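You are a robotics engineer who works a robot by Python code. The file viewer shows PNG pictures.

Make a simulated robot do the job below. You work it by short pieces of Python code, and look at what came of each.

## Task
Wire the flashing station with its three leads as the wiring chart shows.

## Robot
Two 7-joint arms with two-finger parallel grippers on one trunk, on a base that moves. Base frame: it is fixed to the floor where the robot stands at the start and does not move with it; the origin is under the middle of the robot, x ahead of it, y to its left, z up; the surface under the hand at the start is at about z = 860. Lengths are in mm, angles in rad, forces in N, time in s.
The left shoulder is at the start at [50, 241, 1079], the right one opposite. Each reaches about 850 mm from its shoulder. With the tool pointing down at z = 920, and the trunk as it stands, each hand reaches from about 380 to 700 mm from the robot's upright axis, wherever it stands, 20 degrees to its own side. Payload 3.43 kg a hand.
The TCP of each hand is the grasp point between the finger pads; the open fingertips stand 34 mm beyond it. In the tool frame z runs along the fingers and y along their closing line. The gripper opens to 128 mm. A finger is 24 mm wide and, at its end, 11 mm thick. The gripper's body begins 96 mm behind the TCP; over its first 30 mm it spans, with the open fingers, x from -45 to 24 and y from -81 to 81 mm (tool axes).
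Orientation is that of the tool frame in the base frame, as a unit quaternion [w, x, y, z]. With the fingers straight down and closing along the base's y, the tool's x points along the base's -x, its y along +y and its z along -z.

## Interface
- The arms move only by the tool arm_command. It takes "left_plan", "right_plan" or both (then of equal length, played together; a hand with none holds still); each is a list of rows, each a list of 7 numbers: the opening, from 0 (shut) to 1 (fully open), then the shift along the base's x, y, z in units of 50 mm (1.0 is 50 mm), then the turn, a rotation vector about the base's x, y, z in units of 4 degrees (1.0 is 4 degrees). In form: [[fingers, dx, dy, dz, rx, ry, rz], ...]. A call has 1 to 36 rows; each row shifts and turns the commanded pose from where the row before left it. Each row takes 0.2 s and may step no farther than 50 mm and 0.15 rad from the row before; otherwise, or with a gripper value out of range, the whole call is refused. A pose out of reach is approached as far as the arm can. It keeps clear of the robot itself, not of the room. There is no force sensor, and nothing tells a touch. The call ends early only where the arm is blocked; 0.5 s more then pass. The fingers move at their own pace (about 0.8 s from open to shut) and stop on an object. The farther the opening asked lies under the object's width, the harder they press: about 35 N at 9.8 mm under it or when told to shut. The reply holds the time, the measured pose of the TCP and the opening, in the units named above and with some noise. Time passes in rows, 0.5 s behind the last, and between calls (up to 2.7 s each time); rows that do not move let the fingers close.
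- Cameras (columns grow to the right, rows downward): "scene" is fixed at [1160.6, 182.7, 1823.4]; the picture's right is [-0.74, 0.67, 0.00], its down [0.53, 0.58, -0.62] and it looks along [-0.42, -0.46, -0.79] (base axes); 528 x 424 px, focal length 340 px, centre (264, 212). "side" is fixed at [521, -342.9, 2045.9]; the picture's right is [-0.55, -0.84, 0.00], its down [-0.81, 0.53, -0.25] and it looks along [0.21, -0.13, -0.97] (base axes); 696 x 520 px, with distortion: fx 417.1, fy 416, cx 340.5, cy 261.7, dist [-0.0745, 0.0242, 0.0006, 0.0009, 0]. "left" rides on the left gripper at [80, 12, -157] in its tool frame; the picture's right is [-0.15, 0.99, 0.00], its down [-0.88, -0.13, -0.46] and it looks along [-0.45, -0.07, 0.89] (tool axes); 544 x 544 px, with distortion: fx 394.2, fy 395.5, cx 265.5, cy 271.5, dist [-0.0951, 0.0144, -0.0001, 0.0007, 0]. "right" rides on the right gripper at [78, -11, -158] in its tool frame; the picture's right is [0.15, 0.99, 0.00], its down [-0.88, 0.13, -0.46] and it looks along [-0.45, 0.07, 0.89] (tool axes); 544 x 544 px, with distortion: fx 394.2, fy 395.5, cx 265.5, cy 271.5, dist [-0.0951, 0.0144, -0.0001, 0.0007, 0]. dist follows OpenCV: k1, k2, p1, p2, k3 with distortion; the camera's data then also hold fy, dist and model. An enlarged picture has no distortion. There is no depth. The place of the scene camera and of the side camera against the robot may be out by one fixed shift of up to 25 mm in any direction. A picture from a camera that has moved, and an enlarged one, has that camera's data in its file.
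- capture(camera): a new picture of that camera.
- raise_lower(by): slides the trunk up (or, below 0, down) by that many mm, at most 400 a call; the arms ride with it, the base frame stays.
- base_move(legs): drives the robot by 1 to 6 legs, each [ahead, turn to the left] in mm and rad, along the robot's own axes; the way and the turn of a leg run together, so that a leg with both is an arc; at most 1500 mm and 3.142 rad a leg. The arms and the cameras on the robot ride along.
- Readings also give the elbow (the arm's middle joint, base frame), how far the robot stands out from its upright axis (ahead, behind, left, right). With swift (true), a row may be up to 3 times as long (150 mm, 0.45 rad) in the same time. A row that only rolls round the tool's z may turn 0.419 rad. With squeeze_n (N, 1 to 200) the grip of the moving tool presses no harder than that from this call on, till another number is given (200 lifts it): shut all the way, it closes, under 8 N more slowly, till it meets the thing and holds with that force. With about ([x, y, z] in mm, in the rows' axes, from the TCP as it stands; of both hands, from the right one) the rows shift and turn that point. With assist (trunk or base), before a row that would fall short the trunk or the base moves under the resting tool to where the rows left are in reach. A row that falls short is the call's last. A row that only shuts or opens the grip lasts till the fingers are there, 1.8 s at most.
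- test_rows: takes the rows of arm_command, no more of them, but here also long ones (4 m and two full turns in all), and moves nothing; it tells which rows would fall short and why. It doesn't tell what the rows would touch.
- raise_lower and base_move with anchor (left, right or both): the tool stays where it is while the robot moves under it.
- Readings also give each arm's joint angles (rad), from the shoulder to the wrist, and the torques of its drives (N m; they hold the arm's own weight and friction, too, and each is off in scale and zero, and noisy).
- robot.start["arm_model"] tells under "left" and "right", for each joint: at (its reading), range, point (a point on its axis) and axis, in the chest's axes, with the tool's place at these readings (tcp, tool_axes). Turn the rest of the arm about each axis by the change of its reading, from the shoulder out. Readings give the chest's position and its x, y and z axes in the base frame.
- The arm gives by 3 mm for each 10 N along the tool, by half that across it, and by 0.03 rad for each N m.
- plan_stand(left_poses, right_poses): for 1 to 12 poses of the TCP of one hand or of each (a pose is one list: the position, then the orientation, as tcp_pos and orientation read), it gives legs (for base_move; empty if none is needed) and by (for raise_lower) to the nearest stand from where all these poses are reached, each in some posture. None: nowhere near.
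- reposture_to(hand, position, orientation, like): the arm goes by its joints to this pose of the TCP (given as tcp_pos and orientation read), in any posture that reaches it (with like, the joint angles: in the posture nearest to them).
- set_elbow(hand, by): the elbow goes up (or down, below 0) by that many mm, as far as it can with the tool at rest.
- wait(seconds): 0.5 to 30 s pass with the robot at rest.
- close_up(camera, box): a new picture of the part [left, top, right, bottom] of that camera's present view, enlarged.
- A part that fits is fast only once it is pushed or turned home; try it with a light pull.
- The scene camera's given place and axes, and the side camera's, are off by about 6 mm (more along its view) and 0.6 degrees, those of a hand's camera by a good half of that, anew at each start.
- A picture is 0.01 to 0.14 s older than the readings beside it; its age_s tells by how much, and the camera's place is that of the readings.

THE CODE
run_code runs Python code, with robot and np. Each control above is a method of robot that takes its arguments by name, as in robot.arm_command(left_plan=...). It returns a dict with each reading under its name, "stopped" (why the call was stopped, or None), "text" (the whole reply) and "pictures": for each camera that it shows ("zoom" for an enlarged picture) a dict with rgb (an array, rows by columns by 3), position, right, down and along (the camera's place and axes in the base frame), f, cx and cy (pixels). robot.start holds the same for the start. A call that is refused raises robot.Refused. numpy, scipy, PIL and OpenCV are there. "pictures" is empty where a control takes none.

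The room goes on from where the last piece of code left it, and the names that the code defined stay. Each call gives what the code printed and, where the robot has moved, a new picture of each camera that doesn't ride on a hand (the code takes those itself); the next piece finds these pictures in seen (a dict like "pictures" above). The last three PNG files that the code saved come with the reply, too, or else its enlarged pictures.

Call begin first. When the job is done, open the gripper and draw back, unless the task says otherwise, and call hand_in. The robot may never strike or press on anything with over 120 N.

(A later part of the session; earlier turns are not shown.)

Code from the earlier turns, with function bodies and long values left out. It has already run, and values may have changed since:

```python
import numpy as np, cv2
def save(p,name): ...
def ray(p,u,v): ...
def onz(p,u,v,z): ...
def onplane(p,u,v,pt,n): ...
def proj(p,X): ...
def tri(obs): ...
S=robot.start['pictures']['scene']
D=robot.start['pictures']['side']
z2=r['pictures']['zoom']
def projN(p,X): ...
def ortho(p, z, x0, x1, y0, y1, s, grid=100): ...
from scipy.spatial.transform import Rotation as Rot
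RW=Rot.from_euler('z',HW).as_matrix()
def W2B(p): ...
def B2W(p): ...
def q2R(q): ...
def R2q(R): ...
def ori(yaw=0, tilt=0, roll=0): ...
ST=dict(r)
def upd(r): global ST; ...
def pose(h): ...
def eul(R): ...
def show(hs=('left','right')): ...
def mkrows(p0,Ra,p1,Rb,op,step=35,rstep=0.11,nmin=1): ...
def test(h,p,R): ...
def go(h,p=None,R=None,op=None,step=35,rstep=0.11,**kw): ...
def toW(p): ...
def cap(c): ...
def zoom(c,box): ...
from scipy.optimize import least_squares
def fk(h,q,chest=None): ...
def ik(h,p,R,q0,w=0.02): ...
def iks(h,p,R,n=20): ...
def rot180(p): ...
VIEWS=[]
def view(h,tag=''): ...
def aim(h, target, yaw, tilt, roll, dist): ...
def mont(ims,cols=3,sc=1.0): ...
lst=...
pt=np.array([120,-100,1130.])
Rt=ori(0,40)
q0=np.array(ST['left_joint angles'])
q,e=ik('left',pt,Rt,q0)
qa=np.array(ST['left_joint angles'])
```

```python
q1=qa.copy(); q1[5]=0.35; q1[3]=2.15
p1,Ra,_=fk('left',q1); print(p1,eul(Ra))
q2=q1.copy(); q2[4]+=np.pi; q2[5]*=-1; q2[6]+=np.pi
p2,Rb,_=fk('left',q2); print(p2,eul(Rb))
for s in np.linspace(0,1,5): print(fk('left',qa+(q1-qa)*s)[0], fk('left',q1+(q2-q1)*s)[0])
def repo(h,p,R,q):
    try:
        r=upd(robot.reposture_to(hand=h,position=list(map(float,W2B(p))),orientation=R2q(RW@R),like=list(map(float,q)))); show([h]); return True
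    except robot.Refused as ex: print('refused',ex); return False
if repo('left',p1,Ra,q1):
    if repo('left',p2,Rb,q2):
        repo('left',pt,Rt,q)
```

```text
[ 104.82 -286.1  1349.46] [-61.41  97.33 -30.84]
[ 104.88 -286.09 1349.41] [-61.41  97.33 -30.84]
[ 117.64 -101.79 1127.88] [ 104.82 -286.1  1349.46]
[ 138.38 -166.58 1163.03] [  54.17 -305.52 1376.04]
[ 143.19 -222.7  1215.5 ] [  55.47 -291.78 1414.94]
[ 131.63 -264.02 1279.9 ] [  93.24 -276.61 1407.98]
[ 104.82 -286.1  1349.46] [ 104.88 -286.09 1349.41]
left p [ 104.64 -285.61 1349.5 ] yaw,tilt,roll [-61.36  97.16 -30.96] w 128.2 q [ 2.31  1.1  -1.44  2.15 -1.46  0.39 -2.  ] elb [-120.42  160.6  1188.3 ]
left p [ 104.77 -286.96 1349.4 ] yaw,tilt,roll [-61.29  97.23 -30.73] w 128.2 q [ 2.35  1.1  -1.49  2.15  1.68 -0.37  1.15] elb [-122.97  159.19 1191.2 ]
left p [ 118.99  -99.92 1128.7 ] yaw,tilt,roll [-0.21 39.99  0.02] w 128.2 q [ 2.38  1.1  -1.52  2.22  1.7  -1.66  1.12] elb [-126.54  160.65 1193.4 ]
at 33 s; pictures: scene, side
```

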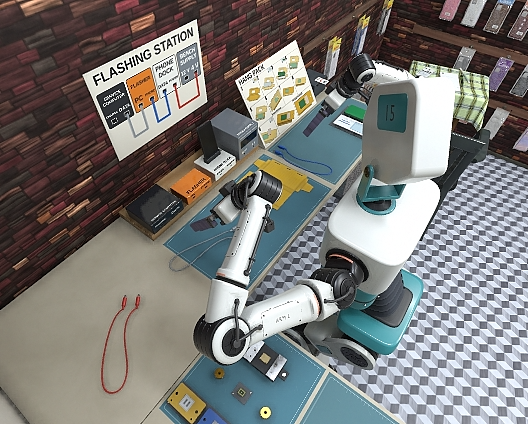

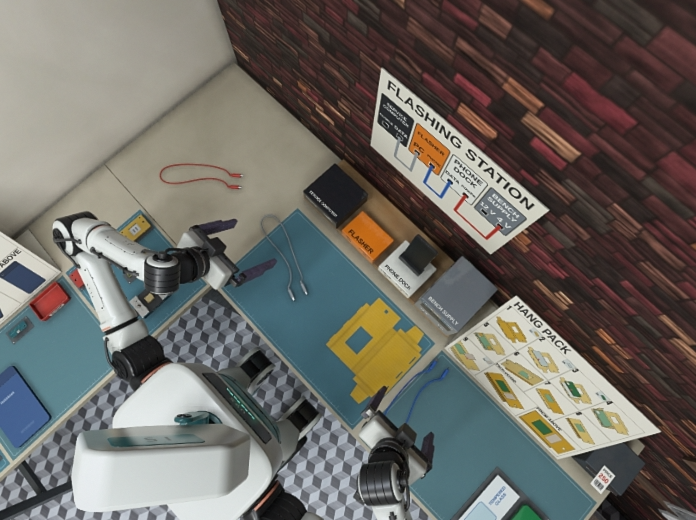

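```python
lst=[([375,-170,905],0,30,0,310),([375,-170,905],-35,30,0,330),([340,-200,880],-65,20,0,340),([375,-200,905],-15,25,-20,330),([375,-170,905],0,48,0,300),([375,-170,905],25,35,0,330),([350,-170,905],0,10,0,330),([375,-260,905],-5,35,15,320),([375,-300,905],-20,35,0,320),([375,-340,905],-20,50,0,300)]
ims=[]
for a in lst:
    p,R=aim('left',*a); r=go('left',p,R)
    if r.get('stopped'): break
    upd(robot.wait(seconds=0.5))
    v=view('left'); ims.append(rot180(v)); show(['left'])
save(mont(ims,4,0.6),'a.png')
```

```text
left p [ 278.81 -165.26  997.3 ] yaw,tilt,roll [ 0.32 30.09  0.02] w 128.2 q [ 1.99  0.72 -1.72  1.77  1.44 -1.37  1.08] elb [  -7.61   81.98 1175.2 ]
left p [ 284.08  -98.43 1009.4 ] yaw,tilt,roll [-35.19  30.13   0.04] w 128.2 q [ 1.91  0.96 -1.61  1.62  1.74 -1.27  0.07] elb [ -53.49  139.17 1145.3 ]
left p [ 303.59 -103.83 1008.8 ] yaw,tilt,roll [-65.11  19.78  -0.  ] w 128.2 q [ 1.89  0.71 -1.6   1.16  1.94 -1.55 -0.65] elb [   0.7    81.17 1153.  ]
left p [ 285.86 -130.06 1009.3 ] yaw,tilt,roll [-15.02  25.14 -20.32] w 128.2 q [ 1.89  0.91 -1.62  1.53  1.9  -1.25  0.45] elb [ -39.37  127.54 1139.4 ]
left p [ 262.37 -163.26  957.7 ] yaw,tilt,roll [ 0.48 47.71  0.44] w 128.2 q [ 1.92  0.84 -1.84  2.13  0.93 -1.26  1.45] elb [ -24.3   110.19 1152.9 ]
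left p [ 262.33 -215.86  997.6 ] yaw,tilt,roll [24.77 35.19 -0.28] w 128.2 q [ 1.99  0.45 -1.73  1.75  1.33 -1.61  1.7 ] elb [  30.92    8.15 1195.4 ]
left p [ 276.57 -163.26 1043.1 ] yaw,tilt,roll [-0.22 10.03  0.04] w 128.2 q [ 1.98  0.52 -1.59  1.29  1.74 -1.72  0.78] elb [  25.64   28.36 1188.8 ]
left p [ 258.56 -265.23  989.6 ] yaw,tilt,roll [-4.69 35.   14.85] w 128.2 q [ 1.99  0.36 -1.74  1.77  1.29 -1.54  1.24] elb [  39.05  -13.57 1193.8 ]
left p [ 270.68 -255.61  994.4 ] yaw,tilt,roll [-19.79  35.21   0.24] w 128.2 q [ 1.9   0.63 -1.64  1.82  1.39 -1.23  0.91] elb [  12.83   60.96 1162.8 ]
left p [ 269.71 -296.47  954.3 ] yaw,tilt,roll [-20.2   49.79  -0.03] w 128.2 q [ 1.77  0.62 -1.71  2.02  0.89 -1.11  1.27] elb [  25.31   54.68 1129.3 ]
at 54 s; pictures: scene, side, a.png
```

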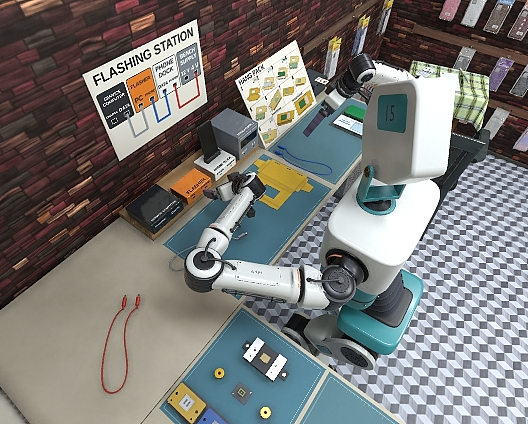

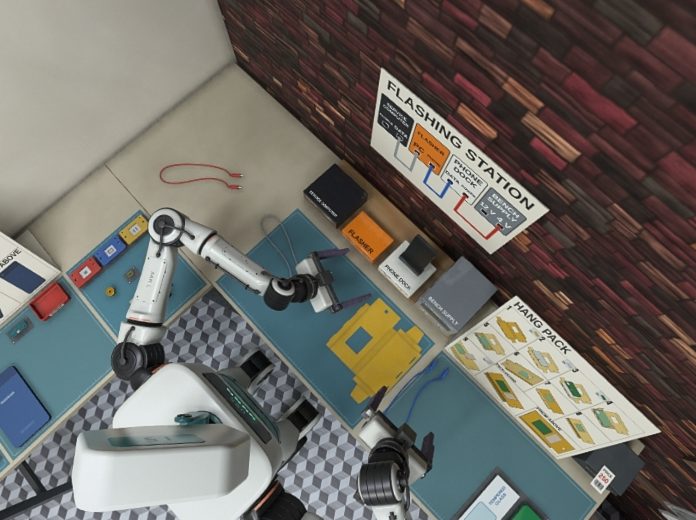

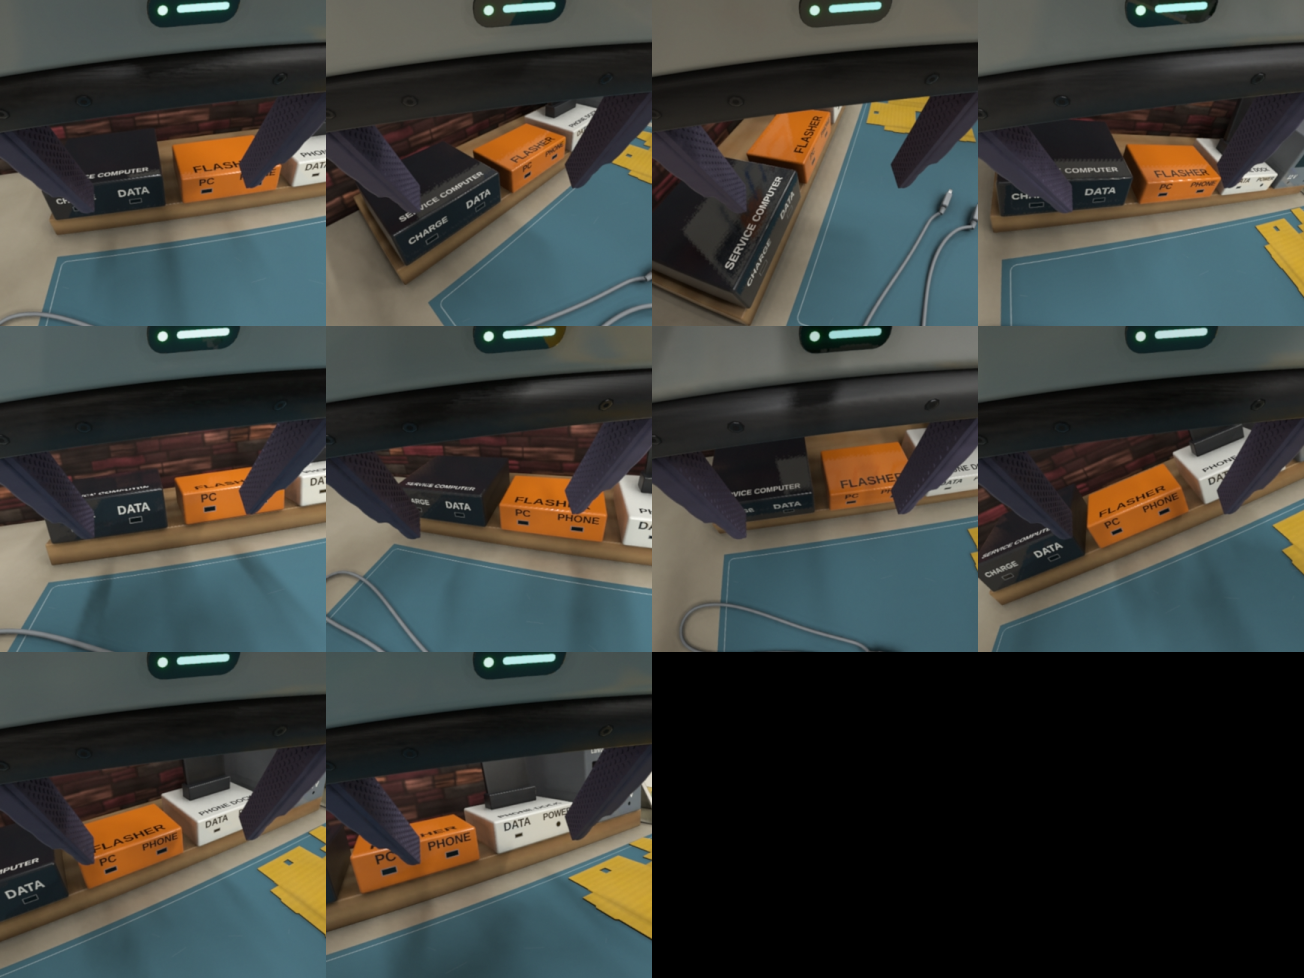

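```python
go('left',[180,-60,1030],ori(-20,25))
lst=[([375,-480,905],0,30,0,330),([375,-540,905],0,48,0,310),([375,-540,905],-22,35,0,330),([375,-480,905],0,10,0,350),([375,-460,905],35,30,0,330),([340,-440,880],60,20,0,340),([375,-420,905],15,25,20,340),([375,-400,905],5,35,-15,320),([375,-340,905],20,35,0,320),([375,-320,905],10,50,0,300)]
ims=[]
for a in lst:
    p,R=aim('right',*a); r=go('right',p,R)
    if r.get('stopped'): break
    upd(robot.wait(seconds=0.5))
    v=view('right'); ims.append(rot180(v)); show(['right'])
save(mont(ims,4,0.6),'a.png')
```

```text
right p [ 258.35 -487.89 1010.5 ] yaw,tilt,roll [-0.31 29.9  -0.12] w 128.0 q [ 1.99  0.62 -1.66  1.79  1.45 -1.45  1.18] elb [   6.54 -755.07 1183.5 ]
right p [ 255.43 -545.92  962.1 ] yaw,tilt,roll [ 0.19 47.83  0.19] w 128.0 q [ 1.89  0.91 -1.79  2.17  0.93 -1.27  1.4 ] elb [ -36.61 -823.8  1136.9 ]
right p [ 259.36 -499.23  999.4 ] yaw,tilt,roll [-22.05  35.03  -0.16] w 128.0 q [ 1.98  0.53 -1.69  1.8   1.32 -1.61  1.62] elb [  22.15 -727.78 1183.7 ]
right p [ 294.37 -486.62 1058.7 ] yaw,tilt,roll [ 0.02 10.27 -0.08] w 128.0 q [ 1.97  0.35 -1.53  1.1   1.7  -1.76  0.77] elb [  39.85 -676.72 1194.5 ]
right p [ 283.66 -531.07 1012.5 ] yaw,tilt,roll [34.65 29.91 -0.17] w 127.7 q [ 1.79  0.82 -1.44  1.64  1.62 -1.35  0.25] elb [ -15.2  -802.94 1127.9 ]
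STOPPED: stopped in row 5 (right hand): the arm was blocked; the commanded pose is now the measured one
at 68 s; pictures: scene, side, a.png
```

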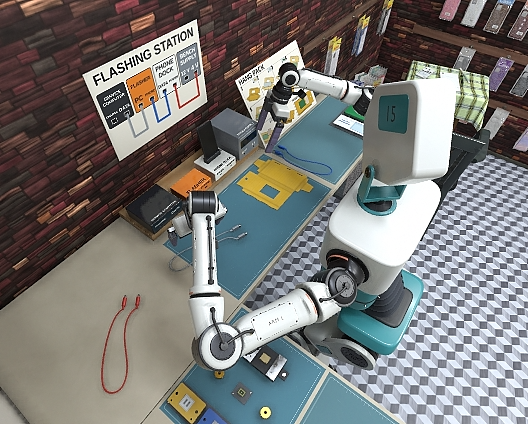

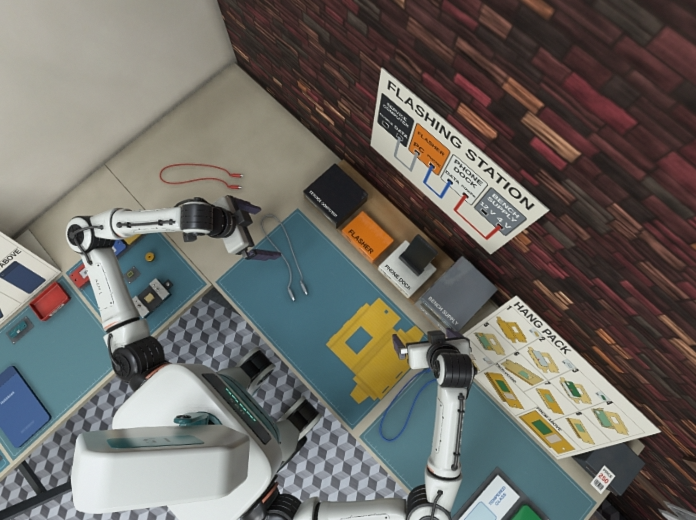

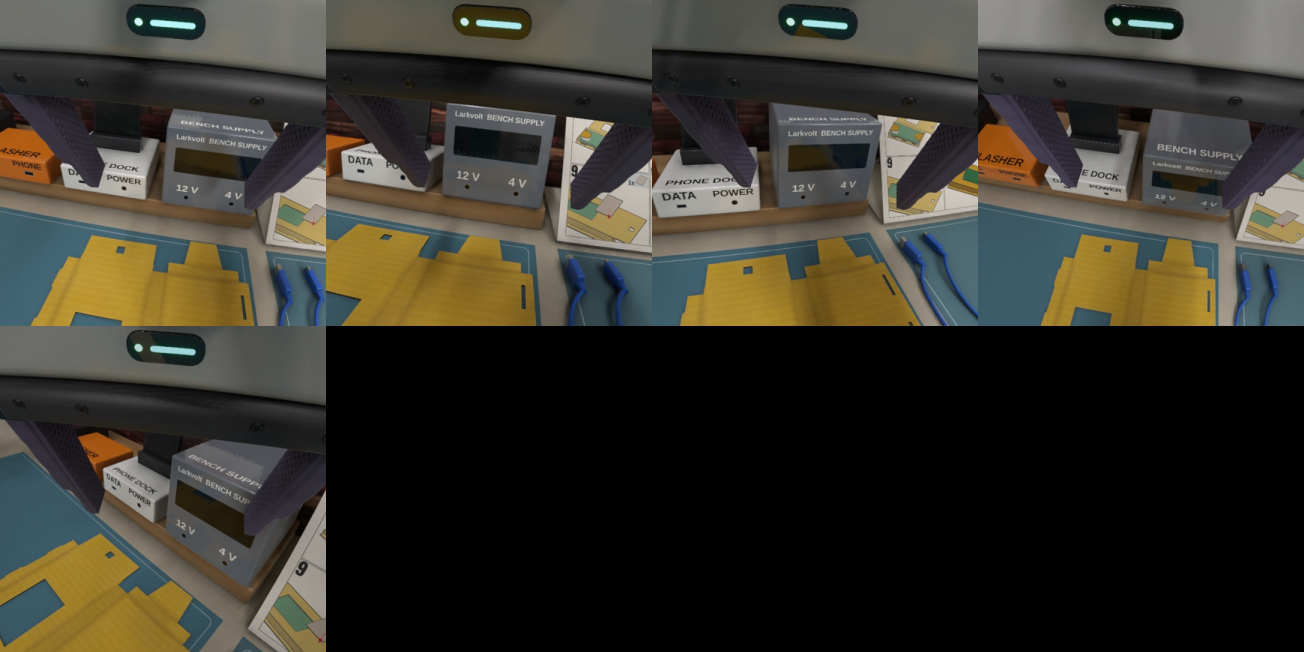

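```python
print(r['text']); show()
p,R=pose('right')
for n,v in dict(tipA=[0,70,34],tipB=[0,-70,34],bodyA=[-45,81,-96],bodyB=[-45,-81,-96],bodyC=[24,-81,-96],cam=[78,-11,-158]).items(): print(n,p+R@np.array(v))
v=cap('right'); save(rot180(v),'a.png')
save(zoom('side',[380,250,540,410]),'b.png'); save(zoom('scene',[200,50,330,180]),'c.png')
```

```text
time_s: 68.1
left_tcp_pos: [897.0, -355.6, 1029.7]
left_orientation: [0.14, 0.739, 0.638, -0.165]
left_gripper_width: 128.2
left_joint angles: [2.087, 1.183, -1.621, 1.977, 1.731, -1.492, 0.471]
left_joint torques: [9.45, -3.86, 6.15, -1.75, -0.26, 0.45, -0.06]
left_elbow: [1068.7, -22.6, 1141.7]
right_tcp_pos: [442.6, -551.6, 1016.2]
right_orientation: [0.154, 0.23, 0.96, -0.039]
right_gripper_width: 126.3
right_joint angles: [1.817, 0.707, -1.433, 1.389, 1.763, -1.583, -0.168]
right_joint torques: [15.95, -1.39, 4.37, -1.49, -1.6, 1.28, -0.27]
right_elbow: [162.3, -330.1, 1143.5]
right joints allow a turn about the tool's z of: [3.142, -2.793]
trunk travel left (down, up): [-250.0, 151.0]
robot x, y, heading: [524.3, 38.1, -1.362]
stands out: [633.0, 280.0, 584.0, 494.0]
chest position: [522.1, 40.0, 1078.3]
chest axes: [[0.2031, -0.9792, 0.0016], [0.9792, 0.2031, 0.0], [-0.0003, 0.0016, 1.0]]
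stopped in row 5 (right hand): the arm was blocked; the commanded pose is now the measured one
left p [ 178.53  -62.81 1029.7 ] yaw,tilt,roll [-20.23  24.99  -0.21] w 128.2 q [ 2.09  1.18 -1.62  1.98  1.73 -1.49  0.47] elb [-112.35  173.32 1141.7 ]
right p [ 277.54 -547.67 1016.2 ] yaw,tilt,roll [51.23 18.28 -0.23] w 126.3 q [ 1.82  0.71 -1.43  1.39  1.76 -1.58 -0.17] elb [   3.44 -776.79 1143.5 ]
tipA [ 229.75 -495.6   983.63]
tipB [ 338.9  -583.28  984.2 ]
bodyA [ 221.96 -486.85 1121.14]
bodyB [ 348.26 -588.3  1121.8 ]
bodyC [ 307.29 -639.43 1100.15]
cam [ 208.3  -650.62 1141.8 ]
at 68 s; pictures: a.png, b.png, c.png
```

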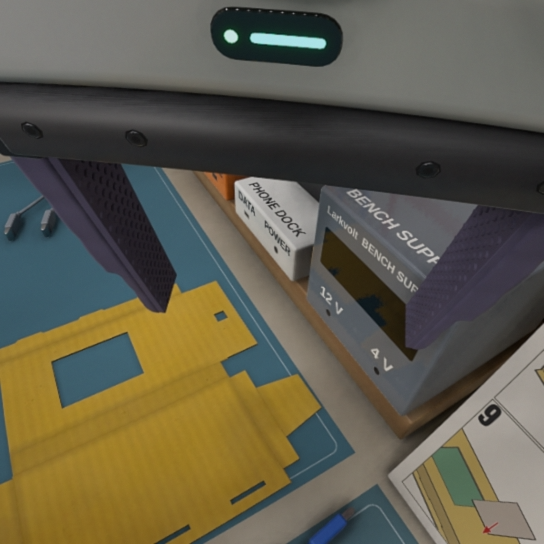

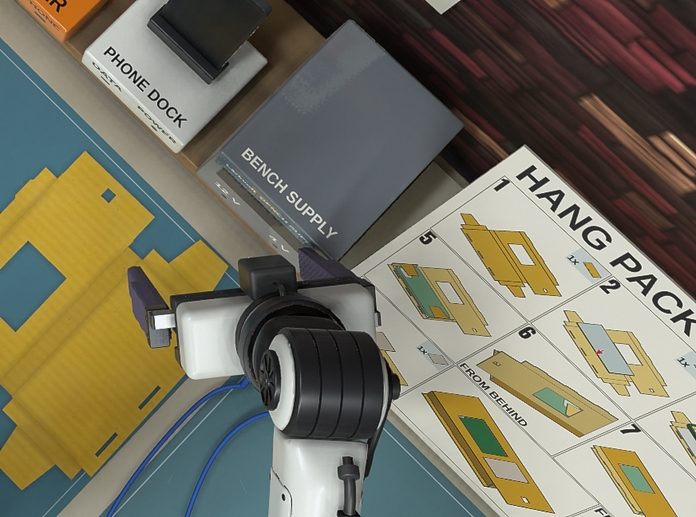

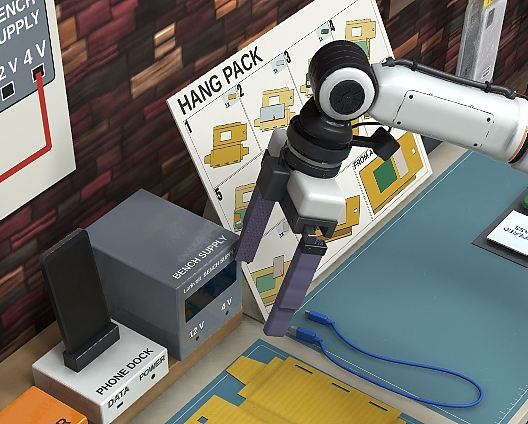

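```python
p,R=pose('right')
go('right',p+np.array([-50,0,15]),R,step=15)
go('right',[170,-520,1060],ori(30,25))
show(['right']); print(ST['right_joint torques'])
zz=robot.close_up(camera='side',box=[290,140,510,350])['pictures']['zoom']
save(np.hstack([z2['rgb'][200:,300:],zz['rgb'][200:,300:],cv2.absdiff(z2['rgb'],zz['rgb'])[200:,300:]*3]),'a.png')
```

```text
right p [ 170.3  -517.72 1057.7 ] yaw,tilt,roll [30.05 24.71  0.17] w 127.1 q [ 1.96  0.89 -1.38  1.95  1.75 -1.57  0.59] elb [ -42.12 -820.81 1161.2 ]
[14.87, -1.38, 4.86, -1.57, -0.47, 0.28, 0.08]
at 71 s; pictures: scene, side, a.png
```

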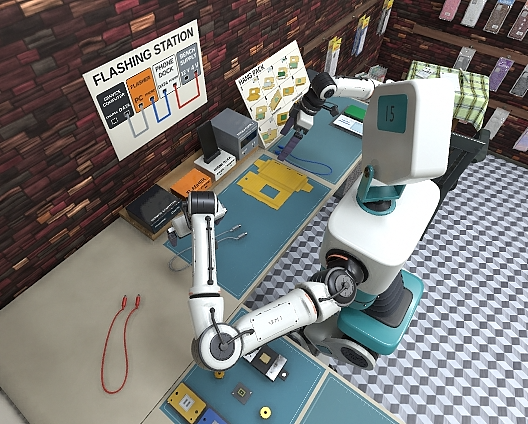

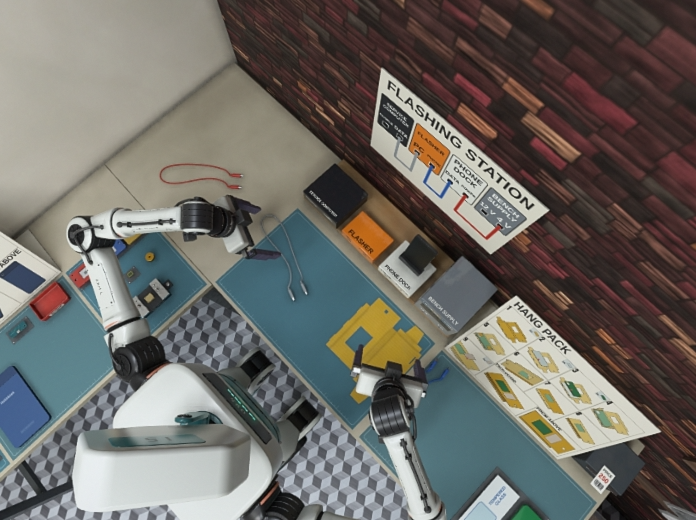

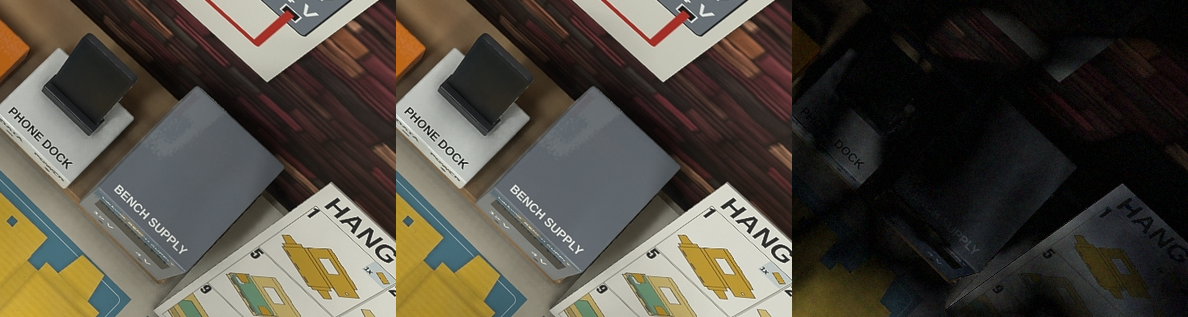

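```python
def mask_for(h):
    m=np.zeros((544,544),np.uint8)
    if h=='left':
        cv2.fillPoly(m,[np.array([(0,0),(543,0),(543,280),(460,205),(400,180),(380,190),(380,245),(450,325),(90,372),(152,270),(140,222),(112,228),(0,335)])],255)
    else:
        cv2.fillPoly(m,[np.array([(0,0),(543,0),(543,385),(440,265),(392,222),(365,230),(362,280),(420,372),(75,330),(143,235),(142,188),(112,188),(0,265)])],255)
    return m
sift=cv2.SIFT_create(contrastThreshold=0.015)
def feats(v):
    g=cv2.cvtColor(v['rgb'],cv2.COLOR_RGB2GRAY); g=cv2.resize(g,None,fx=2,fy=2,interpolation=cv2.INTER_CUBIC)
    k,d=sift.detectAndCompute(g,cv2.resize(mask_for(v['hand']),None,fx=2,fy=2))
    v['kp']=np.array([[(a.pt[0]-0.25+0.5)/2-0.5,(a.pt[1]-0.25+0.5)/2-0.5] for a in k]); v['sz']=np.array([a.size/2 for a in k]); v['de']=d
    v['dirs']=np.array([ray(v,*u)[1] for u in v['kp']])
for v in VIEWS: feats(v)
print([len(v['kp']) for v in VIEWS])
def match(a,b,tol=4):
    ms=cv2.BFMatcher().knnMatch(a['de'],b['de'],k=2); out=[]
    for m,n in ms:
        if m.distance<0.8*n.distance and a['sz'][m.queryIdx]<14:
            X,e=tri([(a,*a['kp'][m.queryIdx]),(b,*b['kp'][m.trainIdx])])
            if e[0]<tol and 845<X[2]<1100 and 0<X[0]<600: out.append((m.queryIdx,m.trainIdx,X))
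    return out
pairs={}
for i in range(len(VIEWS)):
    for j in range(i+1,len(VIEWS)):
        pairs[i,j]=match(VIEWS[i],VIEWS[j])
print({k:len(v) for k,v in pairs.items() if len(v)>0})
for v in VIEWS:
    p,R=v['tool']; print(v['hand'],R.T@(v['position']-p),R.T@v['along']*1000,R.T@v['right']*1000)
```

```text
[486, 722, 639, 713, 631, 626, 557, 704, 671, 679, 1286, 1210, 1182, 1153, 1111]
{(0, 1): 24, (0, 2): 5, (0, 3): 52, (0, 4): 64, (0, 5): 78, (0, 6): 63, (0, 7): 71, (0, 8): 123, (0, 9): 14, (0, 10): 14, (0, 11): 6, (0, 12): 6, (0, 13): 3, (0, 14): 2, (1, 2): 85, (1, 3): 167, (1, 4): 21, (1, 5): 19, (1, 6): 38, (1, 7): 34, (1, 8): 24, (1, 9): 7, (1, 10): 2, (1, 11): 4, (1, 12): 1, (1, 13): 4, (1, 14): 5, (2, 3): 48, (2, 4): 6, (2, 5): 3, (2, 6): 32, (2, 7): 11, (2, 8): 5, (2, 9): 3, (2, 10): 4, (2, 12): 1, (2, 13): 5, (2, 14): 4, (3, 4): 27, (3, 5): 22, (3, 6): 74, (3, 7): 26, (3, 8): 53, (3, 9): 19, (3, 10): 12, (3, 12): 4, (3, 13): 4, (3, 14): 6, (4, 5): 60, (4, 6): 12, (4, 7): 57, (4, 8): 61, (4, 9): 45, (4, 10): 5, (4, 11): 9, (4, 12): 3, (4, 14): 3, (5, 6): 20, (5, 7): 142, (5, 8): 130, (5, 9): 39, (5, 10): 7, (5, 11): 5, (5, 13): 1, (5, 14): 5, (6, 7): 17, (6, 8): 47, (6, 9): 4, (6, 10): 1, (6, 12): 2, (6, 13): 8, (6, 14): 8, (7, 8): 149, (7, 9): 49, (7, 10): 10, (7, 11): 16, (7, 12): 4, (7, 13): 3, (8, 9): 83, (8, 10): 19, (8, 11): 10, (8, 12): 13, (8, 13): 13, (8, 14): 3, (9, 10): 12, (9, 11): 26, (9, 12): 14, (9, 13): 5, (9, 14): 4, (10, 11): 193, (10, 12): 267, (10, 13): 167, (10, 14): 163, (11, 12): 180, (11, 13): 45, (11, 14): 138, (12, 13): 93, (12, 14): 83, (13, 14): 102}
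left [  79.74   12.79 -156.81] [-451.18  -68.46  889.8 ] [-145.97  989.22    2.18]
left [  79.77   12.05 -156.59] [-451.81  -67.    889.54] [-146.83  989.11   -0.03]
left [  79.38   12.62 -158.3 ] [-451.57  -66.78  889.67] [-146.18  989.26   -0.02]
left [  79.16   12.15 -157.32] [-449.69  -63.79  890.95] [-144.5   989.53   -2.11]
left [  79.1    11.75 -157.26] [-449.47  -69.02  890.69] [-146.5   989.14    2.7 ]
left [  79.12   13.83 -157.91] [-449.75  -67.26  890.74] [-146.3   989.29    0.81]
left [  79.14   10.82 -156.47] [-450.79  -65.36  890.29] [-145.69  989.29   -1.29]
left [  78.93   12.54 -157.04] [-452.68  -65.99  889.19] [-144.51  989.43   -0.07]
left [  79.82   11.62 -156.38] [-450.12  -68.16  890.32] [-146.53  989.2     1.7 ]
left [  78.88   13.08 -157.44] [-449.83  -64.26  890.76] [-145.82  989.3    -2.35]
right [  76.29  -10.33 -155.38] [-451.51   65.8   889.84] [144.98 989.43   0.33]
right [  78.41  -10.46 -157.81] [-450.87   63.88  890.42] [143.56 989.65   1.81]
right [  79.56  -10.3  -158.45] [-452.15   68.44  889.29] [145.11 989.43  -2.5 ]
right [  77.28  -12.69 -156.57] [-450.66   67.11  890.21] [146.6  989.21  -0.28]
right [  77.18  -11.9  -157.52] [-449.41   67.26  890.78] [147.18 989.1   -0.51]
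at 71 s; pictures: none, as the robot has not moved
```

```python
from scipy.sparse import lil_matrix
MOUNT={}
for h in ['left','right']:
    vs=[v for v in VIEWS if v['hand']==h]
    s=1 if h=='left' else -1
    Rm=Rot.from_matrix(np.array([v['tool'][1].T@np.array([v['right'],v['down'],v['along']]).T for v in vs])).mean().as_matrix()
    MOUNT[h]=(np.array([79.5,12.2,-157.2]) if h=='left' else np.array([77.9,-11.1,-157.6]),Rm)
def build_tracks(minlen=3):
    par={}
    def f(x):
        while par.setdefault(x,x)!=x: par[x]=par[par[x]]; x=par[x]
        return x
    for (i,j),ms in pairs.items():
        for a,b,X in ms:
            par[f((i,tuple(VIEWS[i]['kp'][a].round(2))))]=f((j,tuple(VIEWS[j]['kp'][b].round(2))))
    T={}
    for x in list(par): T.setdefault(f(x),[]).append(x)
    out=[]
    for t in T.values():
        if len(t)>=minlen and len({i for i,_ in t})==len(t):
            X,e=tri([(VIEWS[i],*u) for i,u in t])
            if max(e)<5: out.append((X,t))
    return out
def camfrom(v,dm,dv=np.zeros(6)):
    # dm: mount correction in the camera frame; dv: pose noise about the TCP
    Rc=np.array([v['right'],v['down'],v['along']]).T; U,_,Vt=np.linalg.svd(Rc); Rc=U@Vt
    c=v['position']+Rc@dm[:3]; Rc=Rc@Rot.from_rotvec(dm[3:]).as_matrix()
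    Rn=Rot.from_rotvec(dv[3:]).as_matrix(); t=v['tool'][0]
    q={k:v[k] for k in v if k not in('kp','de','dirs','sz')}
    q['position']=t+Rn@(c-t)+dv[:3]; Rc=Rn@Rc
    q['right'],q['down'],q['along']=Rc.T
    return q
def BA(tracks,x0=None):
    nv=len(VIEWS); npt=len(tracks)
    obs=[(i,k,u) for k,(X,t) in enumerate(tracks) for i,u in t]
    oi=np.array([o[0] for o in obs]); ok=np.array([o[1] for o in obs]); ou=np.array([o[2] for o in obs])
    sc=np.array([1,1,1,1e-3,1e-3,1e-3])
    def unpack(x): return x[:12].reshape(2,6)*sc,x[12:12+6*nv].reshape(nv,6)*sc,x[12+6*nv:].reshape(-1,3)
    def res(x):
        dm,dv,P=unpack(x); r=np.zeros((len(obs),2))
        for i,v in enumerate(VIEWS):
            q=camfrom(v,dm[int(v['hand']=='right')],dv[i]); m=oi==i
            r[m]=np.array(projN(q,P[ok[m]])).T-ou[m]
        return np.r_[r.ravel()/0.5,(dm/np.array([3,3,3,.006,.006,.006])).ravel(),(dv/np.array([.4,.4,.4,.0013,.0013,.0013])).ravel()]
    x=np.r_[np.zeros(12+6*nv),np.array([X for X,t in tracks]).ravel()]
    if x0 is not None: x[:len(x0)]=x0
    Sp=lil_matrix((2*len(obs)+12+6*nv,len(x)),dtype=int)
    for n,(i,k,u) in enumerate(obs):
        hh=6*int(VIEWS[i]['hand']=='right')
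        Sp[2*n:2*n+2,hh:hh+6]=1; Sp[2*n:2*n+2,12+6*i:18+6*i]=1; Sp[2*n:2*n+2,12+6*nv+3*k:15+6*nv+3*k]=1
    for n in range(12+6*nv): Sp[2*len(obs)+n,n]=1
    from scipy.optimize._numdiff import approx_derivative, group_columns
    from scipy.sparse import diags, identity
    from scipy.sparse.linalg import spsolve
    Sp=Sp.tocsr(); grp=group_columns(Sp); no=len(obs)
    for it in range(14):
        r=res(x); J=approx_derivative(res,x,method='2-point',abs_step=1e-4,sparsity=(Sp,grp))
        e=np.linalg.norm(r[:2*no].reshape(-1,2),axis=1); c=max(1.5,12/(1+it*1.5))
        w=np.r_[np.repeat(1/(1+(e/c)**2),2),np.ones(len(r)-2*no)]
        H=(J.T@diags(w)@J+1e-4*identity(len(x))).tocsc()
        x=x-spsolve(H,J.T@(w*r))
    r=res(x); e=np.linalg.norm(r[:2*no].reshape(-1,2),axis=1)*0.5
    print('obs',no,'median px',np.median(e).round(3),'p90',np.percentile(e,90).round(2))
    cov=np.array([spsolve(H,np.eye(len(x))[k])[k] for k in range(12)]); print('sd',np.sqrt(cov))
    return unpack(x),x[:12+6*nv]
tr=build_tracks(); print(len(tr))
(dm,dv,P3),xba=BA(tr)
print(dm*[1,1,1,1e3,1e3,1e3]); print(dv*[1,1,1,1e3,1e3,1e3])
CV=[camfrom(v,dm[int(v['hand']=='right')],dv[i]) for i,v in enumerate(VIEWS)]
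import matplotlib; matplotlib.use('Agg'); import matplotlib.pyplot as plt
fig,ax=plt.subplots(2,1,figsize=(12,10)); ax[0].scatter(-P3[:,1],P3[:,0],c=P3[:,2],s=6,cmap='jet'); ax[0].set_aspect('equal'); ax[0].grid(); ax[1].scatter(P3[:,0],P3[:,2],c=P3[:,1],s=6,cmap='jet'); ax[1].set_aspect('equal'); ax[1].grid(); plt.savefig('a.png'); plt.close()
```

```text
343
obs 1286 median px 0.192 p90 0.72
sd [0.51 0.62 0.56 1.38 1.36 1.26 0.76 0.73 0.8  1.67 1.81 1.58]
[[ 2.69  5.23  5.95  4.21 -0.7   8.09]
 [ 3.34  1.73 -3.36 -3.53  8.92  3.12]]
[[-0.3  -0.49  0.55 -0.25 -0.47 -0.26]
 [ 0.22  0.11  0.11  0.16  0.08  0.26]
 [-0.26 -0.25 -0.43  0.33  0.06 -0.56]
 [ 0.15  0.38  0.31  0.06 -0.42  0.25]
 [-0.16  0.24  0.19 -0.15 -0.44  1.65]
 [ 0.21 -0.46 -0.25 -0.57  0.62 -0.52]
 [-0.03  0.34 -0.58  0.15  0.17  0.77]
 [-0.03 -0.58  0.24 -0.23  0.64 -0.3 ]
 [ 0.49  0.88  0.36  0.45 -0.7   0.43]
 [ 0.04 -0.25 -0.81  0.48  0.07 -1.67]
 [-1.32 -0.78  0.83 -0.44  0.74  0.44]
 [ 0.03  0.45  0.11 -0.88 -0.33  0.31]
 [ 0.8  -0.97 -0.22 -0.22 -0.41 -0.27]
 [-0.4   1.21  0.14  1.09  1.15 -0.22]
 [ 0.58  0.15 -0.54  1.04 -0.7  -0.72]]
Traceback (most recent call last):
  File "code19", line 71, in <module>
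    import matplotlib; matplotlib.use('Agg'); import matplotlib.pyplot as plt
    ^^^^^^^^^^^^^^^^^
ModuleNotFoundError: No module named 'matplotlib'
at 71 s; pictures: none, as the robot has not moved
```

```python
DM={'left':dm[0].copy(),'right':dm[1].copy()}
m=(P3[:,2]<875)&(P3[:,0]<320); print('table z',np.median(P3[m,2]),m.sum(), np.percentile(P3[m,2],[10,25,75,90]))
FP={}
for n,(y0,y1,z0,z1) in dict(comp=(-130,25,885,925),fl=(-290,-150,885,917),dock=(-430,-305,885,917),sup=(-590,-440,885,985)).items():
    m=(P3[:,1]>y0)&(P3[:,1]<y1)&(P3[:,2]>z0)&(P3[:,2]<z1)&(P3[:,0]>320)&(P3[:,0]<385)
    Q=P3[m]; A=np.c_[np.ones(len(Q)),Q[:,1]-Q[:,1].mean()]
    s=least_squares(lambda c:A@c-Q[:,0],[np.median(Q[:,0]),0],loss='cauchy',f_scale=0.3); print(n,len(Q),Q[:,1].mean(),s.x[0],np.degrees(s.x[1]),np.median(abs(s.fun)))
def rect(p,o,eu,ev,u0,u1,v0,v1,s,grid=10,lab=True):
    # plane through o; picture right = eu, up = ev; ranges are coordinates along these
    us=np.arange(u0,u1,s); vs=np.arange(v1,v0,-s); U,V=np.meshgrid(us,vs)
    P=np.array(o,float)+U[...,None]*np.array(eu,float)+V[...,None]*np.array(ev,float)
    u,v=projN(p,P); im=cv2.remap(p['rgb'],u.astype(np.float32),v.astype(np.float32),cv2.INTER_CUBIC).copy()
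    if grid:
        ov=im.copy()
        for g in np.arange(np.ceil(u0/grid)*grid,u1,grid):
            i=int(round((g-u0)/s)); cv2.line(ov,(i,0),(i,im.shape[0]),(0,255,0),1)
        for g in np.arange(np.ceil(v0/grid)*grid,v1,grid):
            i=int(round((v1-g)/s)); cv2.line(ov,(0,i),(im.shape[1],i),(0,255,0),1)
        im=cv2.addWeighted(im,0.78,ov,0.22,0)
        if lab:
            for g in np.arange(np.ceil(u0/grid)*grid,u1,grid): cv2.putText(im,'%g'%g,(int(round((g-u0)/s))+2,10),0,0.35,(255,255,0),1)
            for g in np.arange(np.ceil(v0/grid)*grid,v1,grid): cv2.putText(im,'%g'%g,(1,int(round((v1-g)/s))-2),0,0.35,(255,255,0),1)
    return im
def front(p,X,y0,y1,z0,z1,s,grid=10): return rect(p,[X,0,0],[0,-1,0],[0,0,1],-y1,-y0,z0,z1,s,grid)
def top(p,Z,x0,x1,y0,y1,s,grid=10): return rect(p,[0,0,Z],[0,-1,0],[1,0,0],-y1,-y0,x0,x1,s,grid)
```

```text
table z 861.1300993295946 39 [859.75 860.36 861.77 863.14]
comp 9 -99.7812791221031 355.7011458783126 2.009787189941945 0.3053259913825741
fl 6 -202.68444324502047 353.6661284636078 3.6171052390146903 0.8304740750671726
dock 6 -359.9382034993568 352.80472637805457 1.8901563036014724 0.43820156899013796
sup 28 -517.0626199808287 349.9458212019262 0.8935361701960335 0.15762957750843043
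at 71 s; pictures: none, as the robot has not moved
```

```python
ims=[front(CV[4],355,-300,40,850,940,0.28,20),front(CV[0],355,-300,40,850,940,0.28,20),front(CV[9],353,-500,-160,850,940,0.28,20)]
save(np.vstack(ims),'a.png')
ims=[front(CV[11],350.5,-640,-300,850,1010,0.28,20),front(CV[12],350.5,-640,-300,850,1010,0.28,20)]
save(np.vstack(ims),'b.png')
```

```text
at 71 s; pictures: a.png, b.png
```

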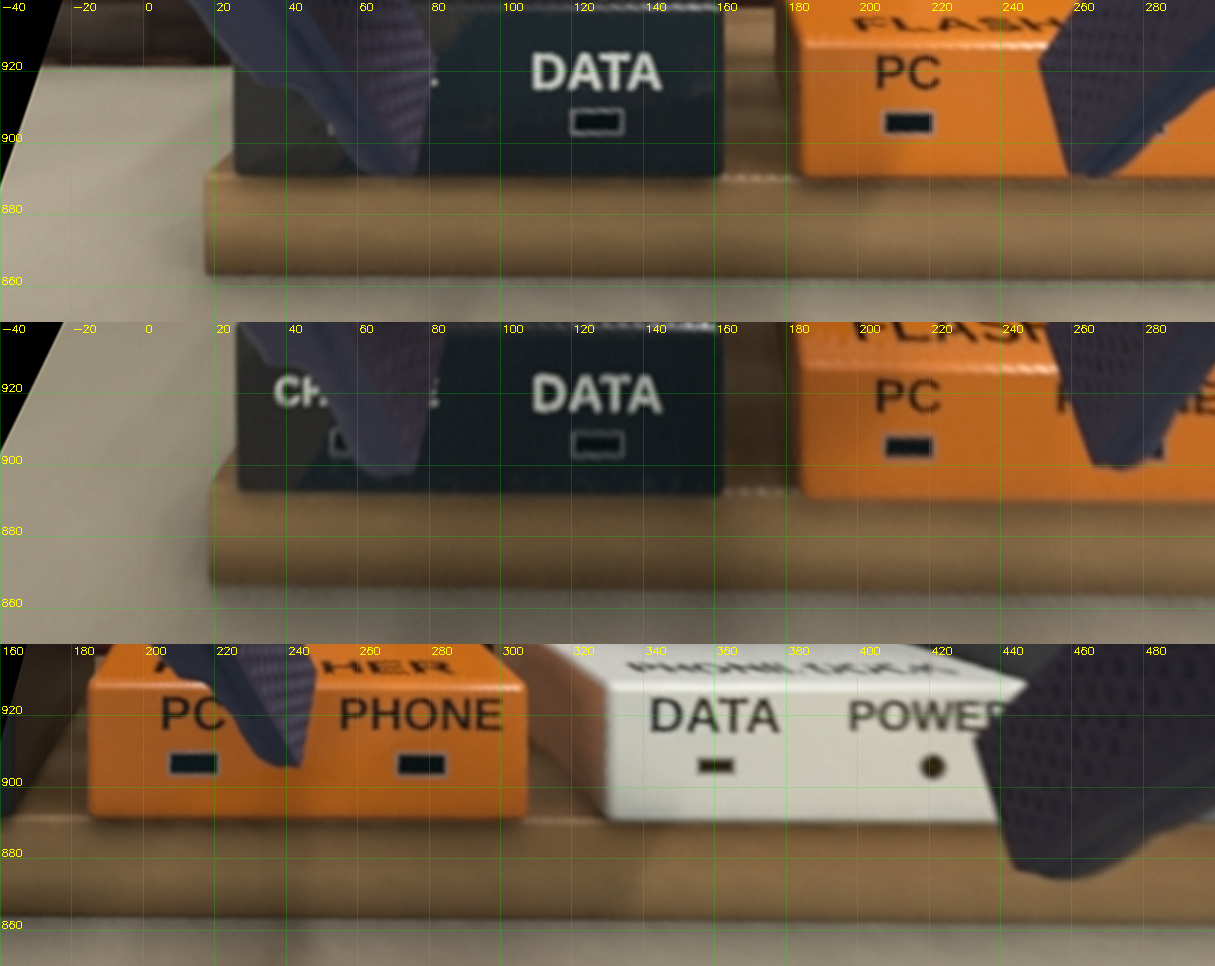

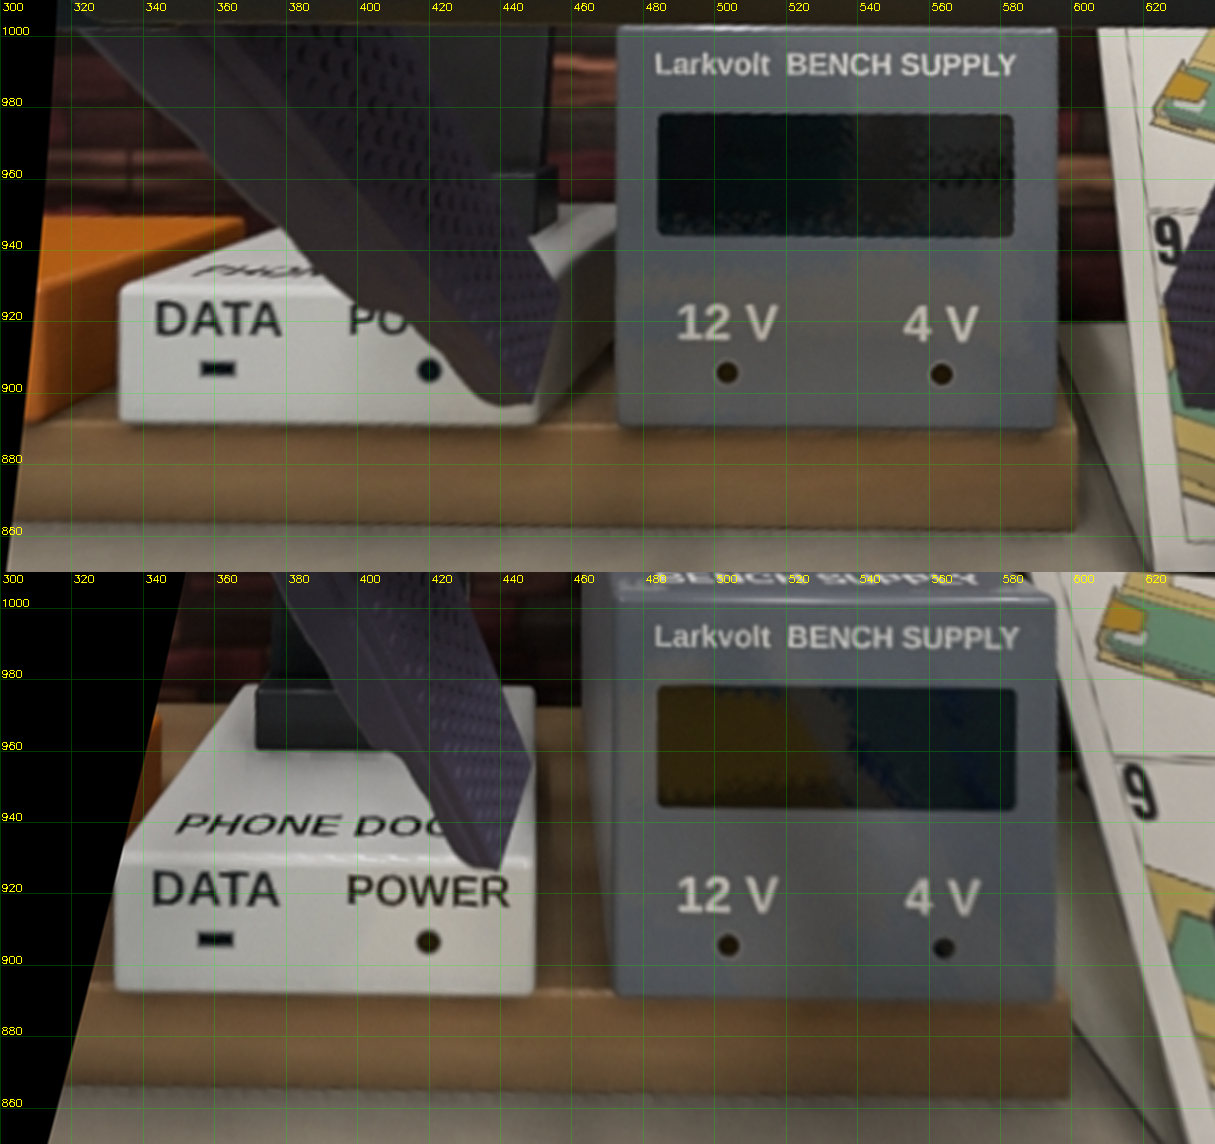

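```python
def planeX(Y): return 355.7+0.0137*(Y+100)
SOCK0=dict(cDATA=(-127.3,13,6),PC=(-214.2,13,6),PHONE=(-278,13,6),dDATA=(-360.3,9.6,3.7),POWER=(-420.5,6.4,6.4),V12=(-504,6.4,6.4),V4=(-564,6.4,6.4))
def findsock(v,name,Zc=905.6,rng_=4,s=0.1,Y=None):
    Y0,w,h=SOCK0[name]; Y=Y0 if Y is None else Y; X=planeX(Y)
    hw=w/2+2+rng_; hh=h/2+2+rng_
    im=rect(v,[X,Y,Zc],[-0.0137,-1,0],[0,0,1],-hw,hw,-hh,hh,s,0); g=im.astype(np.float32).mean(2)
    us=np.arange(-w/2-2,w/2+2+1e-6,s); vs=np.arange(-h/2-2,h/2+2+1e-6,s); U,V=np.meshgrid(us,vs)
    d=(np.hypot(U,V)-w/2) if w==h else np.maximum(abs(U)-w/2,abs(V)-h/2)
    T=np.where(d<0,0.,np.where(d<0.8,1.,0.25 if name=='cDATA' else 0.7)).astype(np.float32); T=cv2.GaussianBlur(T,(0,0),0.4/s)
    c=cv2.matchTemplate(g,T,cv2.TM_CCOEFF_NORMED); _,mx,_,(i,j)=cv2.minMaxLoc(c)
    u=-hw+(i+(len(us)-1)/2)*s; vv=hh-(j+(len(vs)-1)/2)*s
    return np.array([X-0.0137*u,Y-u,Zc+vv]),mx
SOCK={}
for n in SOCK0:
    ob=[]
    for k,v in enumerate(CV):
        uv=proj(v,[planeX(SOCK0[n][0]),SOCK0[n][0],905.6]).round().astype(int)
        if not(15<uv[0]<530 and 15<uv[1]<530) or mask_for(v['hand'])[uv[1],uv[0]]==0: continue
        P,mx=findsock(v,n)
        if mx>0.7: ob.append((v,*proj(v,P))); print('  ',k,P,round(mx,2),end=';')
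    SOCK[n],e=tri(ob); print('\n',n,SOCK[n],e,'plane',round(planeX(SOCK[n][1]),2))
Sw=toW(S);Dw=toW(D)
for n,a,b in [('sign top left',(235,79),(515,296)),('sign top right',(297,41),(661,434)),('sign bot left',(265,147),(444,350)),('phone top',(205,121),(424,243))]: print(n,tri([(Sw,*a),(Dw,*b)]))
```

```text
0 [ 355.33 -127.2   905.6 ] 0.8;   1 [ 355.32 -127.8   905.3 ] 0.81;   3 [ 355.32 -127.5   905.4 ] 0.77;   4 [ 355.33 -127.    905.9 ] 0.83;   5 [ 355.34 -126.6   905.8 ] 0.75;   6 [ 355.33 -127.1   905.2 ] 0.74;   7 [ 355.33 -126.8   905.8 ] 0.81;   8 [ 355.33 -126.9   905.8 ] 0.86;
 cDATA [ 354.52 -127.17  906.34] [0.13, 0.1, 0.05, 0.13, 0.12, 0.08, 0.07, 0.09] plane 355.33
   0 [ 354.14 -214.1   905.9 ] 0.95;   1 [ 354.12 -215.    905.6 ] 0.91;   2 [ 354.11 -215.7   904.6 ] 0.88;   3 [ 354.13 -214.6   905.7 ] 0.91;   4 [ 354.14 -214.    906.1 ] 0.95;   5 [ 354.14 -213.7   905.9 ] 0.95;   6 [ 354.14 -214.2   905.7 ] 0.91;   7 [ 354.14 -213.8   906.  ] 0.94;   8 [ 354.14 -214.    906.  ] 0.95;   9 [ 354.14 -214.    906.2 ] 0.97;
 PC [ 353.44 -213.94  906.48] [0.04, 0.17, 0.1, 0.02, 0.15, 0.09, 0.18, 0.01, 0.06, 0.1] plane 354.14
   1 [ 353.25 -279.1   905.8 ] 0.9;   2 [ 353.23 -280.4   904.6 ] 0.85;   3 [ 353.25 -278.7   905.9 ] 0.91;   5 [ 353.27 -277.7   906.  ] 0.95;   7 [ 353.26 -277.8   906.1 ] 0.94;   8 [ 353.26 -278.    906.1 ] 0.94;   9 [ 353.26 -277.9   906.3 ] 0.96;   10 [ 353.26 -277.9   906.3 ] 0.95;   13 [ 353.27 -277.3   905.3 ] 0.93;
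 PHONE [ 352.69 -277.91  906.5 ] [0.2, 0.2, 0.06, 0.26, 0.15, 0.13, 0.14, 0.37, 0.21] plane 353.26
   0 [ 352.14 -359.8   906.2 ] 0.92;   6 [ 352.14 -360.    906.  ] 0.88;   8 [ 352.14 -359.8   906.1 ] 0.92;   9 [ 352.14 -359.8   906.3 ] 0.93;   11 [ 352.14 -359.7   906.2 ] 0.93;   12 [ 352.14 -359.6   906.  ] 0.93;   14 [ 352.15 -359.2   905.5 ] 0.9;
 dDATA [ 351.95 -359.74  906.22] [0.12, 0.08, 0.07, 0.15, 0.09, 0.08, 0.34] plane 352.14
   3 [ 351.31 -420.4   906.6 ] 0.87;   9 [ 351.32 -419.7   906.4 ] 0.92;   10 [ 351.32 -419.8   905.9 ] 0.92;   12 [ 351.32 -419.7   905.9 ] 0.93;   13 [ 351.32 -419.7   905.1 ] 0.9;   14 [ 351.32 -419.4   905.5 ] 0.9;
 POWER [ 350.92 -419.88  906.35] [0.52, 0.41, 0.1, 0.18, 0.27, 0.3] plane 351.32
   3 [ 350.17 -504.    907.  ] 0.86;   10 [ 350.17 -503.7   905.7 ] 0.98;   11 [ 350.17 -503.6   905.9 ] 0.99;   12 [ 350.17 -503.8   905.8 ] 0.98;   13 [ 350.17 -503.8   905.2 ] 0.94;   14 [ 350.17 -503.5   905.4 ] 0.96;
 V12 [ 349.65 -503.77  906.35] [0.85, 0.18, 0.24, 0.17, 0.09, 0.29] plane 350.17
   8 [ 349.35 -563.2   906.6 ] 0.9;   9 [ 349.36 -563.1   906.5 ] 0.92;   10 [ 349.35 -563.6   905.6 ] 0.97;   11 [ 349.35 -563.5   905.7 ] 0.98;   12 [ 349.35 -563.6   905.5 ] 0.97;   13 [ 349.35 -563.8   905.1 ] 0.94;   14 [ 349.35 -563.5   905.3 ] 0.98;
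 V4 [ 349.14 -563.5   906.01] [0.6, 0.59, 0.17, 0.21, 0.29, 0.27, 0.34] plane 349.35
sign top left (array([ 481.61, -593.91, 1128.19]), [6.59, 6.59])
sign top right (array([  482.69, -1028.93,  1105.42]), [4.14, 4.14])
sign bot left (array([ 334.93, -593.49,  870.62]), [11.94, 11.94])
phone top (array([ 435.45, -363.82, 1098.1 ]), [3.19, 3.19])
at 71 s; pictures: none, as the robot has not moved
```

```python
def planeX(Y): return 354.55+0.0123*(Y+127)
for n in SOCK: SOCK[n]=np.array([planeX(SOCK[n][1]),SOCK[n][1],906.3])
TZ=860.5
BOX=dict(shelf=(0,-601,-16,890),comp=(0,-164,-24,939),fl=(0,-309,-183,931),dock=(0,-451,-329,931),phone=(25,-435,-345,1110),sup=(0,-597,-471,1004))
def boxpts(x0,x1,y0,y1,z0,z1,d=12):
    g=np.meshgrid(*[np.linspace(a,b,max(2,int(np.ceil((b-a)/d))+1)) for a,b in((x0,x1),(y0,y1),(z0,z1))]); return np.stack(g,-1).reshape(-1,3)
def gpts(w):
    a=w/2; P={}
    P['finger']=np.vstack([boxpts(-12,12,a,a+11,-10,34,6),boxpts(-12,12,-a-11,-a,-10,34,6),boxpts(-14,14,a,a+20,-96,-10),boxpts(-14,14,-a-20,-a,-96,-10)])
    P['body']=np.vstack([boxpts(-45,24,-82,82,-126,-96),boxpts(-70,50,-70,70,-190,-126,20),boxpts(-55,55,-55,55,-290,-190,25)])
    P['cam']=boxpts(55,108,-38,38,-205,-140,15)
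    return P
def envdist(P):
    out={'table':(P[:,2]-TZ)}
    xr=P[:,0]-planeX(P[:,1])
    for n,(dx,y0,y1,z1) in BOX.items():
        d=np.c_[dx-xr,np.maximum(y0-P[:,1],P[:,1]-y1),P[:,2]-z1]
        out[n]=np.linalg.norm(np.maximum(d,0),axis=1)+np.minimum(d.max(1),0)
    d=np.c_[((318+0.55*(P[:,2]-860))-P[:,0])*0.876,P[:,1]+598,P[:,2]-1140]
    out['sign']=np.linalg.norm(np.maximum(d,0),axis=1)+np.minimum(d.max(1),0)
    out['wall']=510-P[:,0]
    return out
def clear(p,R,w):
    best=(1e9,'','')
    for part,Q in gpts(w).items():
        for n,d in envdist(p+Q@R.T).items():
            m=d.min()-(0 if part=='finger' else 3)
            if m<best[0]: best=(round(float(m),1),part,n)
    return best
def pathclear(h,p,R,op=None):
    p0,Ra=pose(h); w0=ST[h+'_gripper_width']; ws=[w0] if op is None else [w0,max(op*128,10)]
    rv=Rot.from_matrix(R@Ra.T).as_rotvec(); n=int(max(2,np.linalg.norm(p-p0)/12,np.linalg.norm(rv)/0.06))
    return min(clear(p0+(p-p0)*s,Rot.from_rotvec(rv*s).as_matrix()@Ra,w) for s in np.linspace(0,1,n+1)[1:] for w in ws)
def sgo(h,p=None,R=None,op=None,margin=12,**kw):
    p0,Ra=pose(h); p=p0 if p is None else np.array(p,float); R=Ra if R is None else R
    c=pathclear(h,p,R,op)
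    if c[0]<margin: raise Exception('clearance %s'%(c,))
    r=go(h,p,R,op,**kw)
    if r.get('stopped'): raise Exception('stopped')
    return r
def fixcam(p,h):
    p['hand']=h; p['tool']=pose(h); return camfrom(p,DM[h])
def hcap(h): return fixcam(cap(h),h)
def hzoom(h,X,half,ref=None):
    v=ref or hcap(h); u=proj(v,X); u=np.clip(u,half,543-half)
    return fixcam(zoom(h,[u[0]-half,u[1]-half,u[0]+half,u[1]+half]),h)
def settle(t=0.5): return upd(robot.wait(seconds=t))
print('check of the bump pose',clear(np.array([283,-547.67,1016.2]),ori(51,18),128))
G={}
p,R=aim('left',[150,-200,865],-95,20,0,265); print(p); test('left',p,R)
sgo('left',p,R); settle(); show(['left'])
v=hcap('left'); save(rot180(v),'a.png'); G['a']=hzoom('left',[150,-200,865],70,v); save(rot180(G['a']),'b.png')
```

```text
check of the bump pose (-6.1, 'finger', 'sup')
[ 157.73 -149.86  939.17]
left 12 every row is in reach
left p [ 157.54 -150.16  939.9 ] yaw,tilt,roll [-94.83  20.31  -0.2 ] w 128.2 q [ 1.82  0.98 -1.62  1.8   2.   -1.45 -0.82] elb [ -48.25  137.87 1121.7 ]
at 74 s; pictures: scene, side, a.png, b.png
```

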